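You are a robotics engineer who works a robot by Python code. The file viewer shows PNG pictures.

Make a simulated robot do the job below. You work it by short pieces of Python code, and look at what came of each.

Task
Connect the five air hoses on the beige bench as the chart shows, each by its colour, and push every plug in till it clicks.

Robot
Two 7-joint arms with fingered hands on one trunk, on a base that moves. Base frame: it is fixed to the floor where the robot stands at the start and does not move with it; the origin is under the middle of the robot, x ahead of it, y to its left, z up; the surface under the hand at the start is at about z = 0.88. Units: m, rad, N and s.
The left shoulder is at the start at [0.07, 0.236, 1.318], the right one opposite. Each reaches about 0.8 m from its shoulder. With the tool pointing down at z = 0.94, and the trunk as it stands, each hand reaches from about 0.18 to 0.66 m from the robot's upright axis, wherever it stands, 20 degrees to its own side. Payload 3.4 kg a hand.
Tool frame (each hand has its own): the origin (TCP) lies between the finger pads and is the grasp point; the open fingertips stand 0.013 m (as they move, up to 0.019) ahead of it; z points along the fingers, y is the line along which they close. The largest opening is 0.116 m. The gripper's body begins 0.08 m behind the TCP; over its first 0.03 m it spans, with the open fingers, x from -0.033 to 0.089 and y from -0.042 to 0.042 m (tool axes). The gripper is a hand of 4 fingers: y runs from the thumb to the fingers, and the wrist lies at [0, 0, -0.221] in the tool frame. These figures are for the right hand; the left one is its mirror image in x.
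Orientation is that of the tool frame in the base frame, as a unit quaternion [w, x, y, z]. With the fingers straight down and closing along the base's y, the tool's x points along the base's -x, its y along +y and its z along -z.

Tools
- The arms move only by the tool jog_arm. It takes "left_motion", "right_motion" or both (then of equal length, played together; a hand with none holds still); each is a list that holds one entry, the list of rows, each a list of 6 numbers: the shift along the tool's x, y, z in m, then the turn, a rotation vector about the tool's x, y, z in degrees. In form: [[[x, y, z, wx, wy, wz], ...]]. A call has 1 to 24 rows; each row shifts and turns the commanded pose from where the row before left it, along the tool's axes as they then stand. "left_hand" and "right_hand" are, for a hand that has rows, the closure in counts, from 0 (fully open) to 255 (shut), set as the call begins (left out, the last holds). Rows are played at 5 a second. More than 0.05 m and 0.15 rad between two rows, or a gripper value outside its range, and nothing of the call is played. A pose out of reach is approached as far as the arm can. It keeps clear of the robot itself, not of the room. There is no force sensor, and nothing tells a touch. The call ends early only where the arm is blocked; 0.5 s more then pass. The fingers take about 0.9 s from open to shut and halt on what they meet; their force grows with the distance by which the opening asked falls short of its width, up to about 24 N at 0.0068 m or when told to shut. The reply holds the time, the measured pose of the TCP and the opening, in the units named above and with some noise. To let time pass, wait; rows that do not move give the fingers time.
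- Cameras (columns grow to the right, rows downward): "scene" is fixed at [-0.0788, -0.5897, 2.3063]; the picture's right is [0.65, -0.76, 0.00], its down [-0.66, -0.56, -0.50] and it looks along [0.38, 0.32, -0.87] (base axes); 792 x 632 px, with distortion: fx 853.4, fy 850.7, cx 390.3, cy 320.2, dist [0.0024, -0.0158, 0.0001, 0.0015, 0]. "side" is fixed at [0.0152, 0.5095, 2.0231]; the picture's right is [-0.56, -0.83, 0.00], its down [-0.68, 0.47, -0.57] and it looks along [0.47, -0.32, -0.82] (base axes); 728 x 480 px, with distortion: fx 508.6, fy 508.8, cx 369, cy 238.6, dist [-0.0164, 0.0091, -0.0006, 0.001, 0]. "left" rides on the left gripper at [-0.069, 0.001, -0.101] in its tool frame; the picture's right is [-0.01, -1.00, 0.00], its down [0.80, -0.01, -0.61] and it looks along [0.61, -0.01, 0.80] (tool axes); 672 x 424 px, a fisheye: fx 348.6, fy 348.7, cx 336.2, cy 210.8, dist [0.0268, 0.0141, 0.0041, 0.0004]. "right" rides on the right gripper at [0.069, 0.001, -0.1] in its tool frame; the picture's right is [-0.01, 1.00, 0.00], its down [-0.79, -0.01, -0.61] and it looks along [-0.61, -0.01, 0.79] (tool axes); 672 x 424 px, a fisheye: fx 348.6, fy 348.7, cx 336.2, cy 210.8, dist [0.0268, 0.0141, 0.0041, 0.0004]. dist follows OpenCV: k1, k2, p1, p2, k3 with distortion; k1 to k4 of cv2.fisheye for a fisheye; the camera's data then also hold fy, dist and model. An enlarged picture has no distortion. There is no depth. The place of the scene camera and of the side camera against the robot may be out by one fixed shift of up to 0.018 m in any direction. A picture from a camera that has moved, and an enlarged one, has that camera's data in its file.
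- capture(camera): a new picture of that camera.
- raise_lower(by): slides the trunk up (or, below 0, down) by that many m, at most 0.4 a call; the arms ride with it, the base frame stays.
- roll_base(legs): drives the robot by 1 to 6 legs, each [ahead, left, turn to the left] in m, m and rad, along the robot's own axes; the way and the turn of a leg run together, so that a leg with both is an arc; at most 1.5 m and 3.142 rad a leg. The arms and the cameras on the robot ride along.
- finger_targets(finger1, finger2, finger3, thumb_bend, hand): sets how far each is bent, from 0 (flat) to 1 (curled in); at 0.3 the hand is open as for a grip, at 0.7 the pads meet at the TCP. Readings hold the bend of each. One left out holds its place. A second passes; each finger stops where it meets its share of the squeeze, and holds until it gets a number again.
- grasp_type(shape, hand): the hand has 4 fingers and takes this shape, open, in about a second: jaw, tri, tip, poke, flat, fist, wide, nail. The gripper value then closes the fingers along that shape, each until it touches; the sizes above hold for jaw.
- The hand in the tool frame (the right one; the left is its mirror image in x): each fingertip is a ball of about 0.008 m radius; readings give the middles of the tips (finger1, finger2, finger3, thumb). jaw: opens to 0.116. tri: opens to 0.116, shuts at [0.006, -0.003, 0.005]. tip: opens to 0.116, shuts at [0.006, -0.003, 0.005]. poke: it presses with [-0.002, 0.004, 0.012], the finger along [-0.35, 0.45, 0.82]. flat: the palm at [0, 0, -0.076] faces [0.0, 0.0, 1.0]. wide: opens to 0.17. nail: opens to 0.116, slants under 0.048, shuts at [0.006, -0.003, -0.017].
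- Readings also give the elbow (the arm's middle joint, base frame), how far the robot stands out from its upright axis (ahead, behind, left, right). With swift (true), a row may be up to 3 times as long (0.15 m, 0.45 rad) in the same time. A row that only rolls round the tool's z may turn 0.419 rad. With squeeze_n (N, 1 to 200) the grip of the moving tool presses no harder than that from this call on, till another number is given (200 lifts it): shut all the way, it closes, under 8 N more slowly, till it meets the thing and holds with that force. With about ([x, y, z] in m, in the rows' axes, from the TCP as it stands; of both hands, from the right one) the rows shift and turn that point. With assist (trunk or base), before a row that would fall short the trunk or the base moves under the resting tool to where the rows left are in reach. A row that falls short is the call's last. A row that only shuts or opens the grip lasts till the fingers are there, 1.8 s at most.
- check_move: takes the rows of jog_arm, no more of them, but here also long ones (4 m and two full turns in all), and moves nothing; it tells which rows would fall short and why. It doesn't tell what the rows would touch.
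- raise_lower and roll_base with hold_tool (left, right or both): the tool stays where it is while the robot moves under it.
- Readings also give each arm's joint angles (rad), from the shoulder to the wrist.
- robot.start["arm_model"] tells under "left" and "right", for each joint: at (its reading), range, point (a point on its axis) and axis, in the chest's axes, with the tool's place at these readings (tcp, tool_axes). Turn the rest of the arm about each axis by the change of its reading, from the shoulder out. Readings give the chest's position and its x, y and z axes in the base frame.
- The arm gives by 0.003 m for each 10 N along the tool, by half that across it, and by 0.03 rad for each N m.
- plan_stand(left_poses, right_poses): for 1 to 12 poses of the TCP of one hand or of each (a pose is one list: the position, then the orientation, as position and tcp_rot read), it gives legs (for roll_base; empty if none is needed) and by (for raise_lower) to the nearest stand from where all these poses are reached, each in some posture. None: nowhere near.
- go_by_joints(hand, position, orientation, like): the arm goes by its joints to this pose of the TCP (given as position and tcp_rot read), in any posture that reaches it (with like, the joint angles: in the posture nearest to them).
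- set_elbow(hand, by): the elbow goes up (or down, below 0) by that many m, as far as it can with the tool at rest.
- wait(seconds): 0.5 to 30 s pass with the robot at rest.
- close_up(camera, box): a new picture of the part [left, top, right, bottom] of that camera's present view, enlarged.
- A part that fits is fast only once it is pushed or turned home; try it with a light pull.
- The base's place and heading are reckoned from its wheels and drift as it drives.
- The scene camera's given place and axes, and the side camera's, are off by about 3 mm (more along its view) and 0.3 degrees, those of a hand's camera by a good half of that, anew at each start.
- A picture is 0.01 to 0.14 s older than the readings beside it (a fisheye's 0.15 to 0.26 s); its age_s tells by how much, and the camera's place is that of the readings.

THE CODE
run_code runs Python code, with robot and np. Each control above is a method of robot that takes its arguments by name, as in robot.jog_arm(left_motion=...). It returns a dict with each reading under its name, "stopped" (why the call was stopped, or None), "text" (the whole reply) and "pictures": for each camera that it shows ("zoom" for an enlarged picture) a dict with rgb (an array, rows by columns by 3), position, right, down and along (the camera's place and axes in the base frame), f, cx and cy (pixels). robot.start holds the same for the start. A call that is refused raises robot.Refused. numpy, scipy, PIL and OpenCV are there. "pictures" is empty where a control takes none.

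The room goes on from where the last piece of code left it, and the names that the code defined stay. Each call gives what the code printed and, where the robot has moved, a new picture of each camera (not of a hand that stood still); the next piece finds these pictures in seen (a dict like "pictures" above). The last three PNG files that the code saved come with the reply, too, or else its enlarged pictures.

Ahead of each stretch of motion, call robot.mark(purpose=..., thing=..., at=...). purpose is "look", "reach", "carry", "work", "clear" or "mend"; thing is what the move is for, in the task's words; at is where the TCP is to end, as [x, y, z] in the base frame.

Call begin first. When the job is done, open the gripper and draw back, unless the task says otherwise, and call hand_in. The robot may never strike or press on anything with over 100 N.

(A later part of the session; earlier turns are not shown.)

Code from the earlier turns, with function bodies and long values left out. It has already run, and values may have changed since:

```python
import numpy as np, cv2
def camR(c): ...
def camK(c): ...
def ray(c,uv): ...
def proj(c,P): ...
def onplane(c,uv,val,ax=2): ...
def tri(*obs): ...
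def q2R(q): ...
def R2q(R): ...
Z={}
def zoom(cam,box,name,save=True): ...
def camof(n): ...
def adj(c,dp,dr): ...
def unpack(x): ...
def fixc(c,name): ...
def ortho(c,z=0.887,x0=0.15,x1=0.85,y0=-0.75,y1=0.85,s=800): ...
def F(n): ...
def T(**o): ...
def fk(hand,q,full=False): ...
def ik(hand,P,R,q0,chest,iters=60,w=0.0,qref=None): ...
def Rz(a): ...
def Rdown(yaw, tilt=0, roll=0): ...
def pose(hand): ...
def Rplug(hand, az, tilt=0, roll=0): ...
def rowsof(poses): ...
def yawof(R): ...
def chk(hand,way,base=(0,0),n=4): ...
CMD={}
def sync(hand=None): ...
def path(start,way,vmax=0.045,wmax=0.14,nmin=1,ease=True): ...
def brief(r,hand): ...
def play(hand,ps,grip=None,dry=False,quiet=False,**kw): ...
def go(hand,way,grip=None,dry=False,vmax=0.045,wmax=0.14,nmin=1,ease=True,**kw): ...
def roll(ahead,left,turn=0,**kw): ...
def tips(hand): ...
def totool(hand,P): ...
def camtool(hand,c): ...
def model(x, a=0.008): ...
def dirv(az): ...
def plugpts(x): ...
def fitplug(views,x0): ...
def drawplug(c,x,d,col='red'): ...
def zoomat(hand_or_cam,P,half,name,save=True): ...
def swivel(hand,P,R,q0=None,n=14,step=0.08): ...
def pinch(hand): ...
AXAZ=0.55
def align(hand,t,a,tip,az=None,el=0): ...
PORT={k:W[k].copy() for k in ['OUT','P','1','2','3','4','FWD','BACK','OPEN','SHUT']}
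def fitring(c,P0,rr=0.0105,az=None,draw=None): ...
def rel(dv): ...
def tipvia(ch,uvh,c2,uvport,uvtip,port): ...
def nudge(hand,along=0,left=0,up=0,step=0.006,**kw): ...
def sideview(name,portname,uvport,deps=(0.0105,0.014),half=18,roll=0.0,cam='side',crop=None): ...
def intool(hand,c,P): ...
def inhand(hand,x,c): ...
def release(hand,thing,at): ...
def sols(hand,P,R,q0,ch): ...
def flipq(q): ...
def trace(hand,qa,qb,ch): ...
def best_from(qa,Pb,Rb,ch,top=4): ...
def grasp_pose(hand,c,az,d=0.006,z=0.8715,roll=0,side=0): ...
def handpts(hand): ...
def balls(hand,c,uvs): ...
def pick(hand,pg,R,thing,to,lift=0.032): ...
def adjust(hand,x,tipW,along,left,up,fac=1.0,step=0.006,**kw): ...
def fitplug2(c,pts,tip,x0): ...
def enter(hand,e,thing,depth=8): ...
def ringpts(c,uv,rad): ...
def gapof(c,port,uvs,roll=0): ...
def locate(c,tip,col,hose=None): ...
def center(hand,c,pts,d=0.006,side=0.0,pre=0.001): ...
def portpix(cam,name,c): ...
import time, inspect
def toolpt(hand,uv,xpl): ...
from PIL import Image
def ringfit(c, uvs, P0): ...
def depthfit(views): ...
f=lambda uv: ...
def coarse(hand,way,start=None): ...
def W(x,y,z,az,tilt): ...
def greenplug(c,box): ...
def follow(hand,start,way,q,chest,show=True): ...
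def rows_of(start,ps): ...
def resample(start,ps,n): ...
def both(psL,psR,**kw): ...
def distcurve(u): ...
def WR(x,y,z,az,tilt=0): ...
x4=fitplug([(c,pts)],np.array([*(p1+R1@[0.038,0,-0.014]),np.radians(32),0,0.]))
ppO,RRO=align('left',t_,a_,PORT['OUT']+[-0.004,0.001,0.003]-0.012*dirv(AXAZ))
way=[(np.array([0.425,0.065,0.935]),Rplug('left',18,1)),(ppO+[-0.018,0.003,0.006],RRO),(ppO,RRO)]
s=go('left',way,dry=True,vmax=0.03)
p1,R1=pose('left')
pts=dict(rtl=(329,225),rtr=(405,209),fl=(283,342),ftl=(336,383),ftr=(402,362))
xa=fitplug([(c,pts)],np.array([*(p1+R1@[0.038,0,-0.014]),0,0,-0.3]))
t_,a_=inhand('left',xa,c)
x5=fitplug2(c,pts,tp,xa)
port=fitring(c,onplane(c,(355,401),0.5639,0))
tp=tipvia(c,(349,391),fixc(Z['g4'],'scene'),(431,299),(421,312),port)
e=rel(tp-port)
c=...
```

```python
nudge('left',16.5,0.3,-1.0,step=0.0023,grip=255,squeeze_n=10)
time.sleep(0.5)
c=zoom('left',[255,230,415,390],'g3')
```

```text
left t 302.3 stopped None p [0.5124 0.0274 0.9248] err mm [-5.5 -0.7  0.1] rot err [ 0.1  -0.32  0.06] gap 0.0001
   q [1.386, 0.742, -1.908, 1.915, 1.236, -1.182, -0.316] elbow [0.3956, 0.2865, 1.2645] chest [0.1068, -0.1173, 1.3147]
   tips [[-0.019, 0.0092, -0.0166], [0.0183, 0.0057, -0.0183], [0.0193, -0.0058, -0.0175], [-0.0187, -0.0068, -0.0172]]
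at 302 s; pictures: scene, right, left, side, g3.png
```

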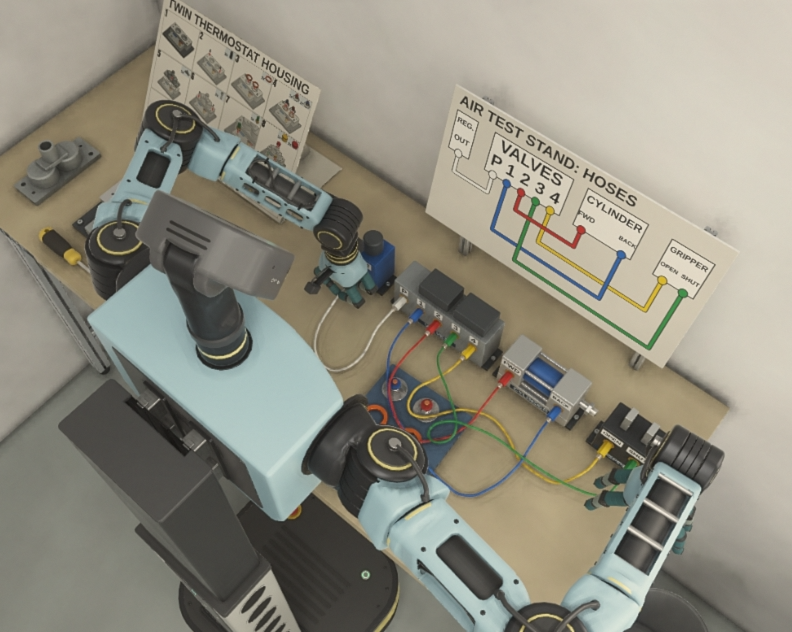

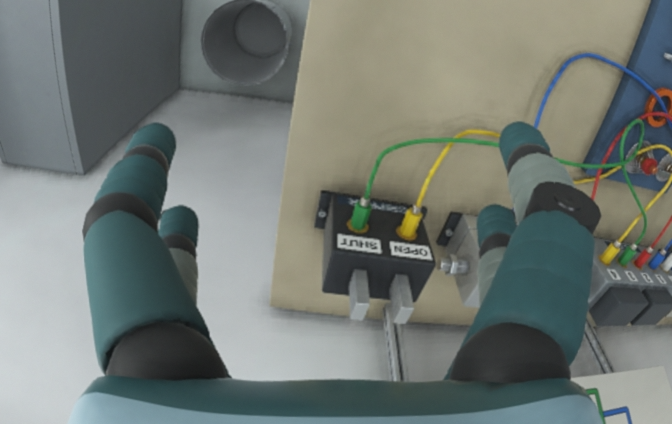

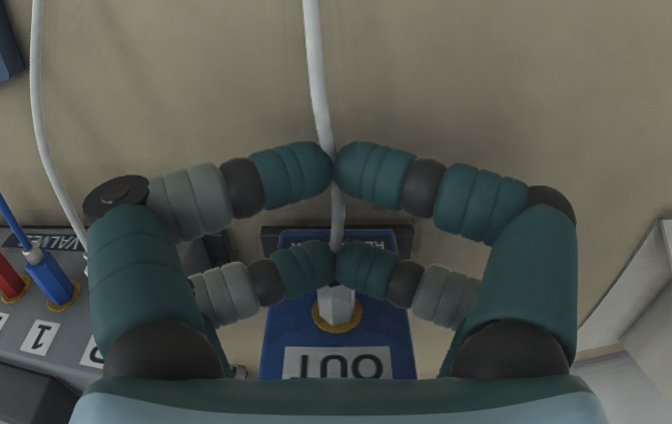

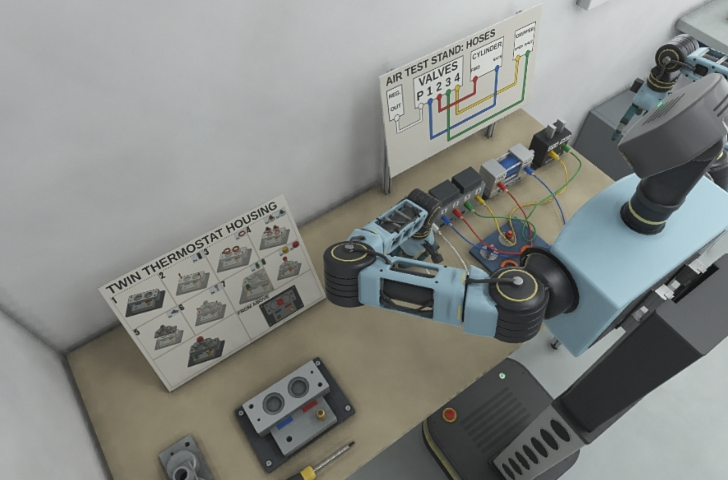

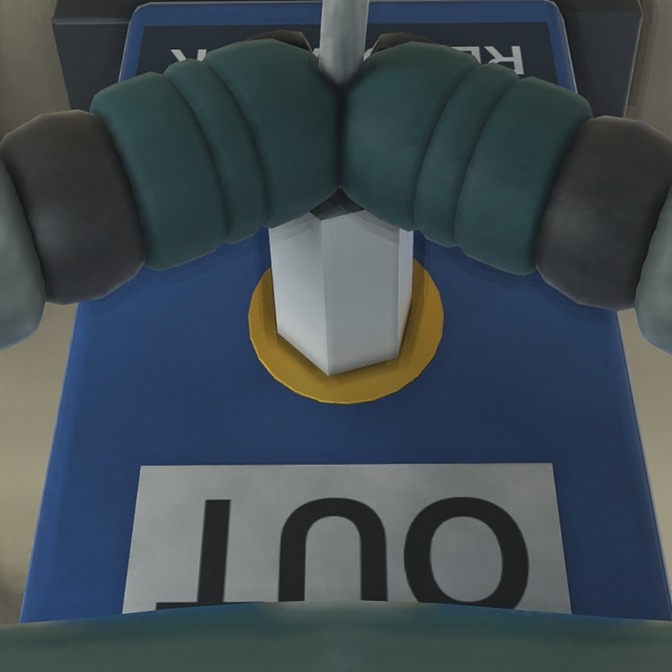

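```python
c=Z['g3']
port=fitring(c,onplane(c,(345,318),0.5627,0))
g=gapof(c,port,dict(l=(278,335),tl=(331,376),tr=(398,356)),roll=np.radians(-18)); print(g)
if np.mean(g)<0.6:
    robot.mark(purpose="work", thing="white plug in OUT: light pull test", at=[0.509,0.0274,0.925])
    nudge('left',-13.5,0,0.5,step=0.004)
    time.sleep(0.6)
    c=zoom('left',[255,230,415,390],'g3')
```

```text
ring [0.5626 0.0267 0.9391] inl 83 / 83 uv [345.336  314.4712]
[-0.2, 0.0, -0.1]
left t 303.7 stopped None p [0.5095 0.0268 0.9245] err mm [ 5.1 -1.2 -0.7] rot err [-0.01 -0.09  0.06] gap 0.0001
   q [1.386, 0.756, -1.906, 1.951, 1.222, -1.19, -0.29] elbow [0.3939, 0.2899, 1.2637] chest [0.1138, -0.1168, 1.3141]
   tips [[-0.019, 0.0092, -0.0166], [0.0183, 0.0057, -0.0183], [0.0185, -0.0067, -0.0182], [-0.0187, -0.0068, -0.0172]]
at 304 s; pictures: scene, right, left, side, g3.png
```

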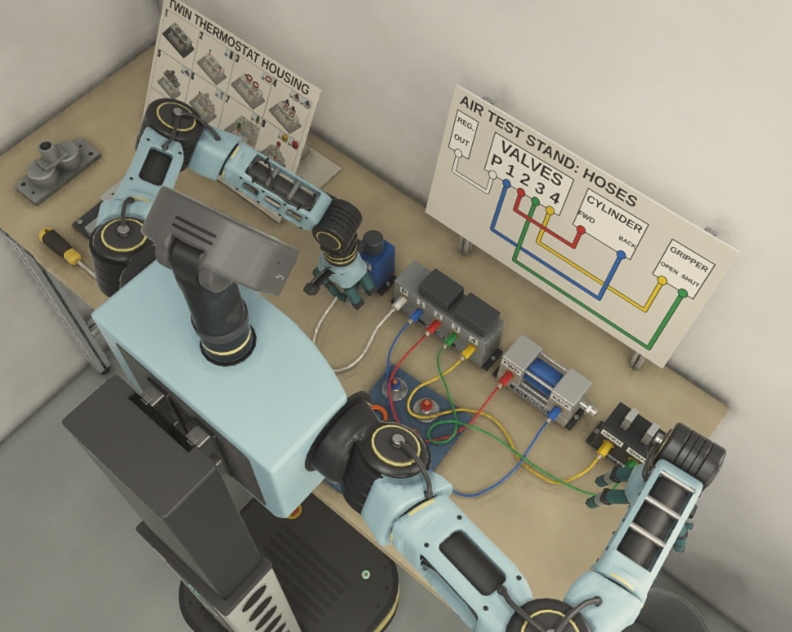

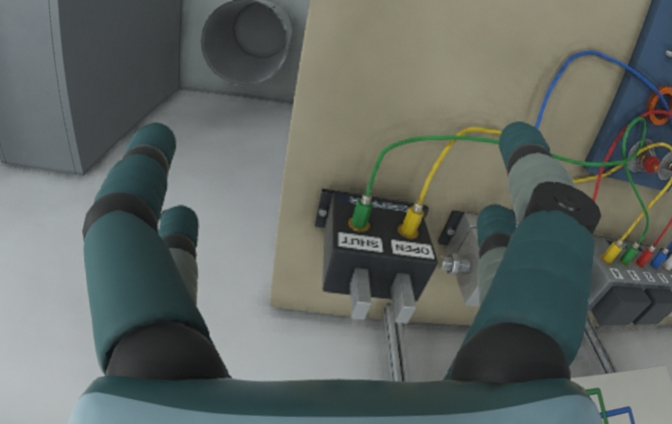

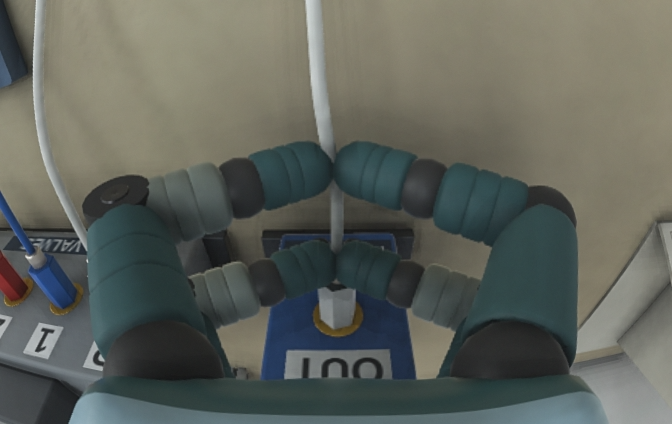

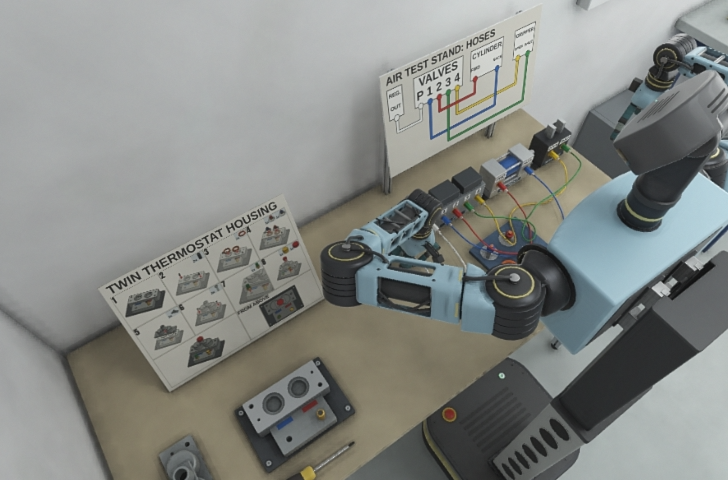

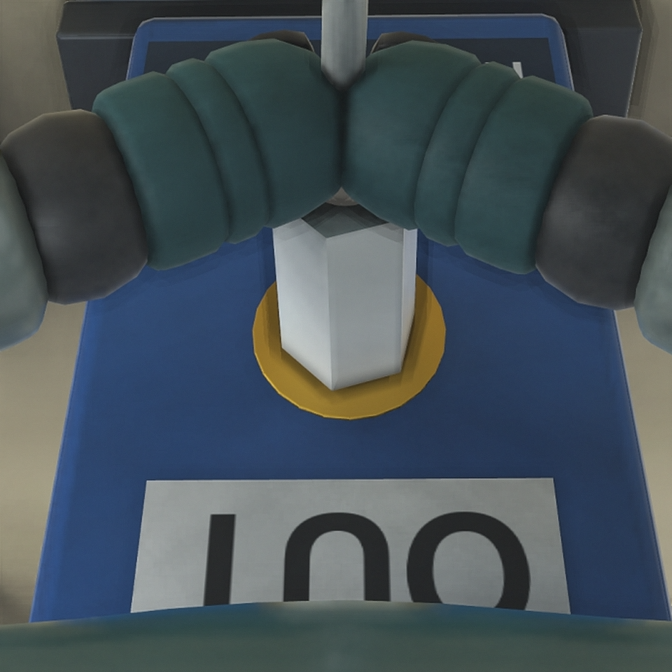

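```python
release('left','white hose at OUT',[0.45,0.18,1.10])
p0,R0=CMD['left']
go('left',[(p0+[0,0,0.03],R0),(p0+[-0.005,0.002,0.06],R0)])
w=[(np.array([0.48,0.09,1.06]),Rplug('left',-8)),(np.array([0.455,0.18,1.10]),Rplug('left',-15))]
s=go('left',w,dry=True)
if 'every' in s: go('left',w,grip=0)
time.sleep(0.6)
zoomat('scene',np.array([0.55,-0.10,0.9385]),85,'g4'); zoomat('scene',np.array([0.55,-0.44,0.9385]),95,'g5'); zoomat('side',np.array([0.48,-0.27,0.92]),95,'g6')
```

```text
gap 0.0222
left t 305.8 stopped None p [0.5039 0.0291 0.9832] err mm [ 4.5 -0.9 -2. ] rot err [ 0.22 -0.09 -0.06] gap 0.0222
   q [1.482, 0.817, -1.845, 2.065, 1.321, -1.295, -0.293] elbow [0.3856, 0.3031, 1.2944] chest [0.1116, -0.1176, 1.3183]
6 rows: every row is in reach
left t 307.6 stopped None p [0.4581 0.1791 1.0985] err mm [ 3.1 -0.9 -1.5] rot err [-0.11  0.01 -0.06] gap 0.1161
   q [1.682, 1.473, -1.677, 2.327, 1.583, -1.566, -0.979] elbow [0.2357, 0.3913, 1.3176] chest [0.1112, -0.1171, 1.3183]
at 308 s; pictures: scene, left, side, g4.png, g5.png, g6.png
```

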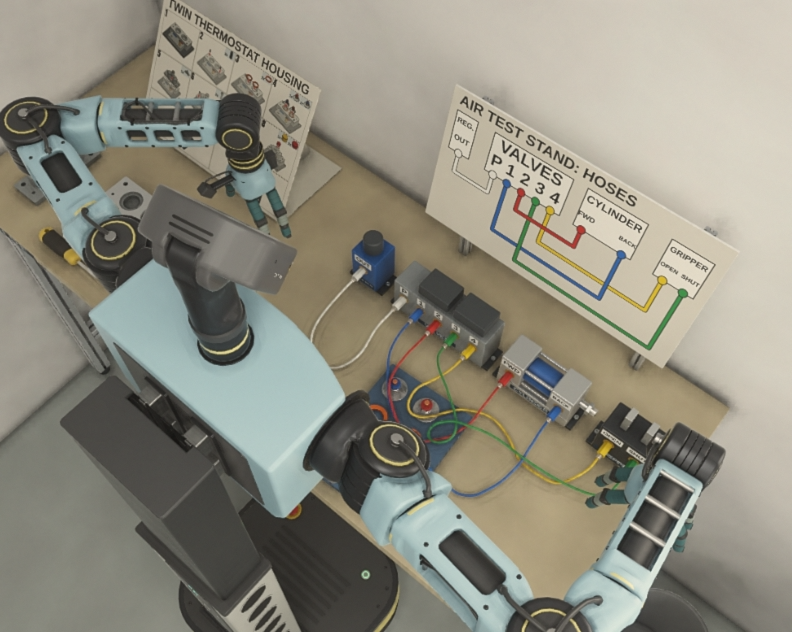

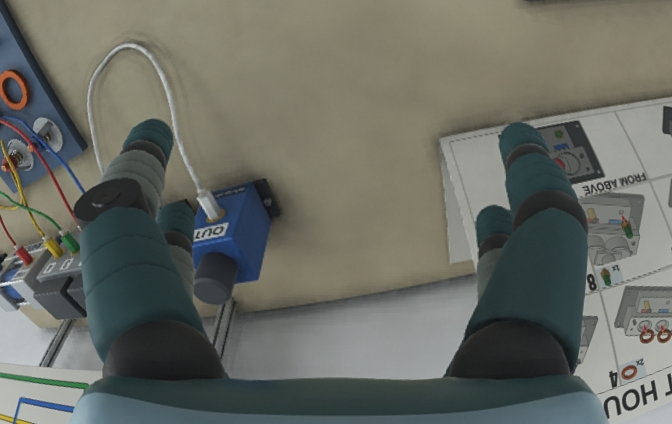

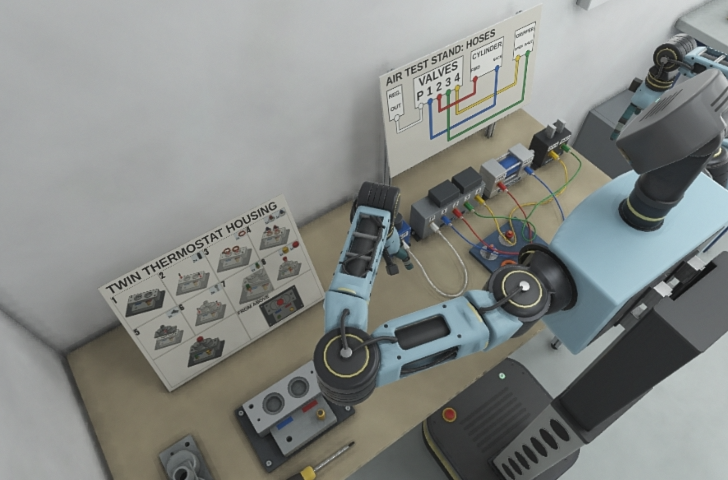

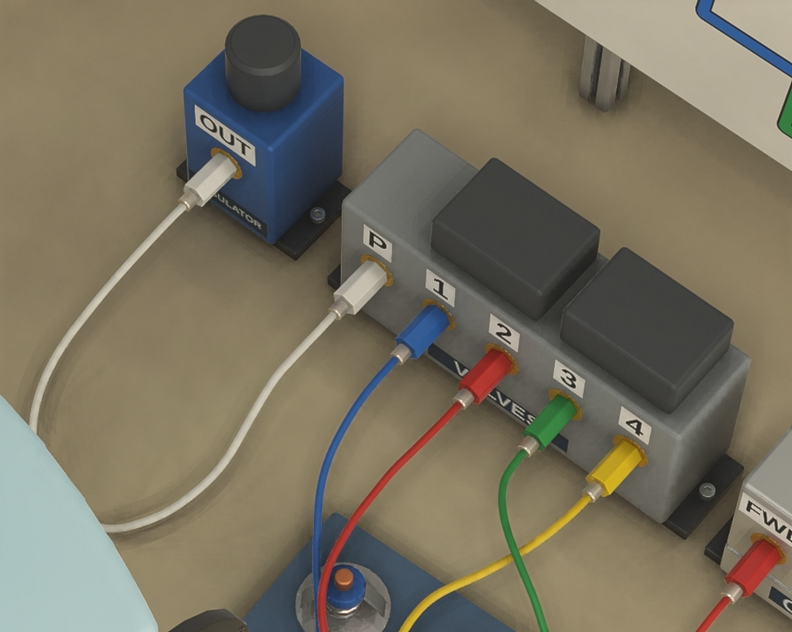

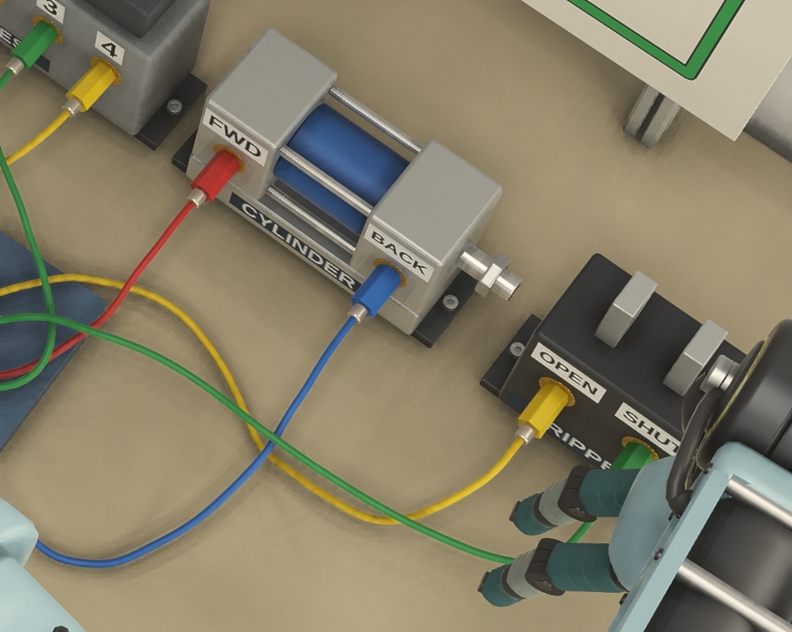

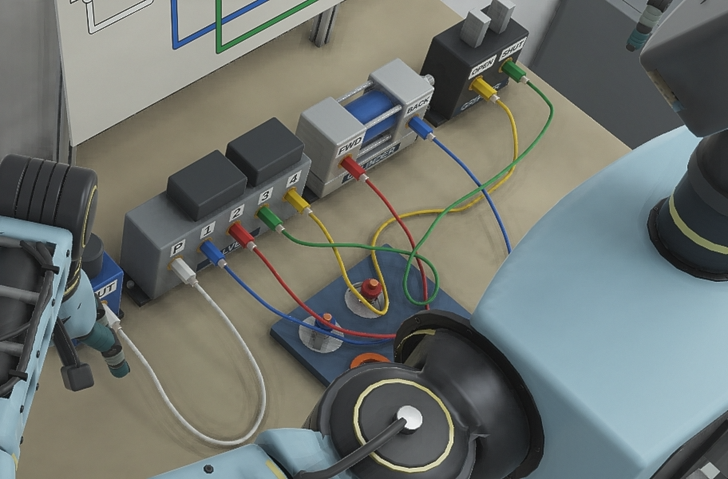

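```python
names=['OUT','P','1','2','3','4','FWD','BACK','OPEN','SHUT']
M=Image.new('RGB',(1500,1200))
for i,k in enumerate(names):
    for j,cam in enumerate(('scene','side')):
        z=zoomat(cam,PORT[k]-[0.008,0,0],14 if cam=='scene' else 10,'tmp',save=False)
        u=proj(fixc(z,cam),PORT[k]-[0.010,0,0]).astype(int); h=130 if cam=='scene' else 85
        im=Image.fromarray(z['rgb']).crop((u[0]-h,u[1]-h,u[0]+h,u[1]+h)).resize((300,300),Image.BICUBIC)
        M.paste(im,((i%5)*300,(i//5)*600+j*300))
M.save('g4.png')
zoom('scene',[420,80,745,370],'g5')
zoom('right',[540,0,672,200],'g6')
```

```text
at 308 s; pictures: g4.png, g5.png, g6.png
```

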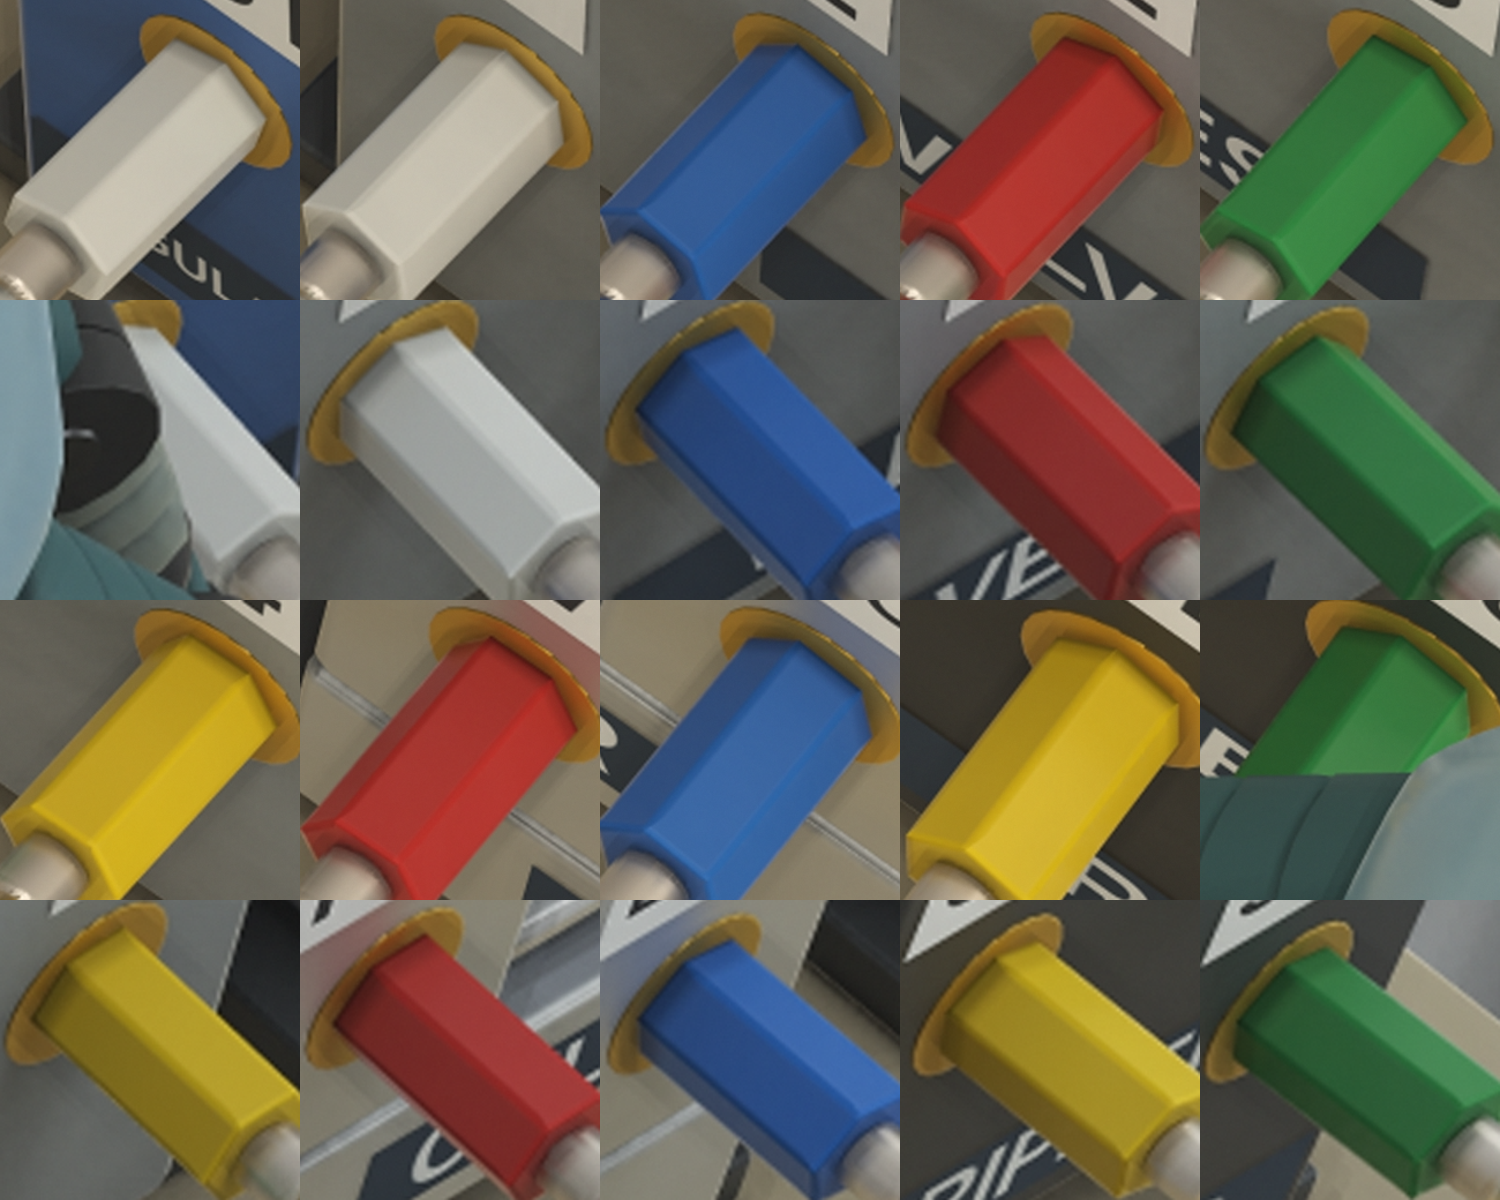

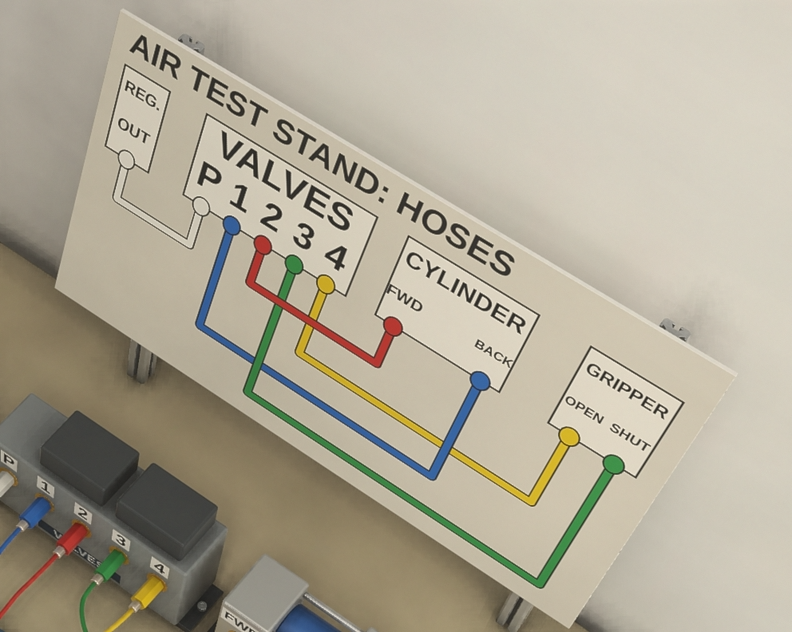

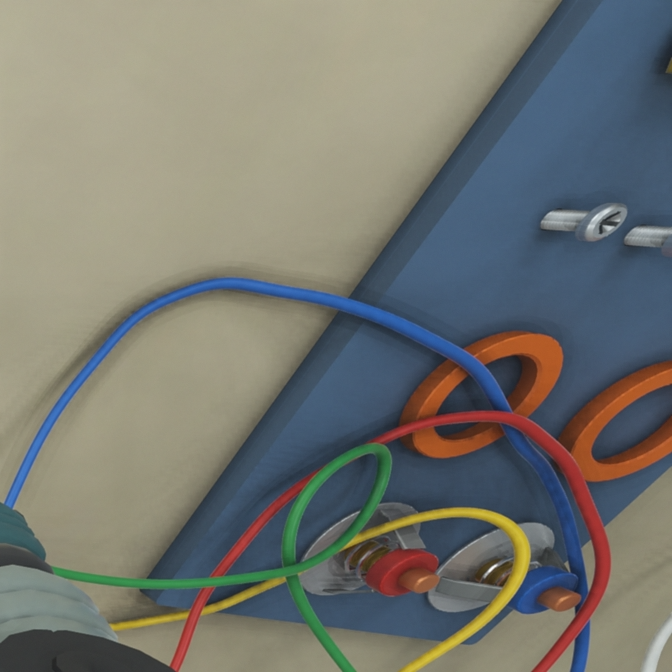

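Request:
hand_in()

```text
Handed in.
```

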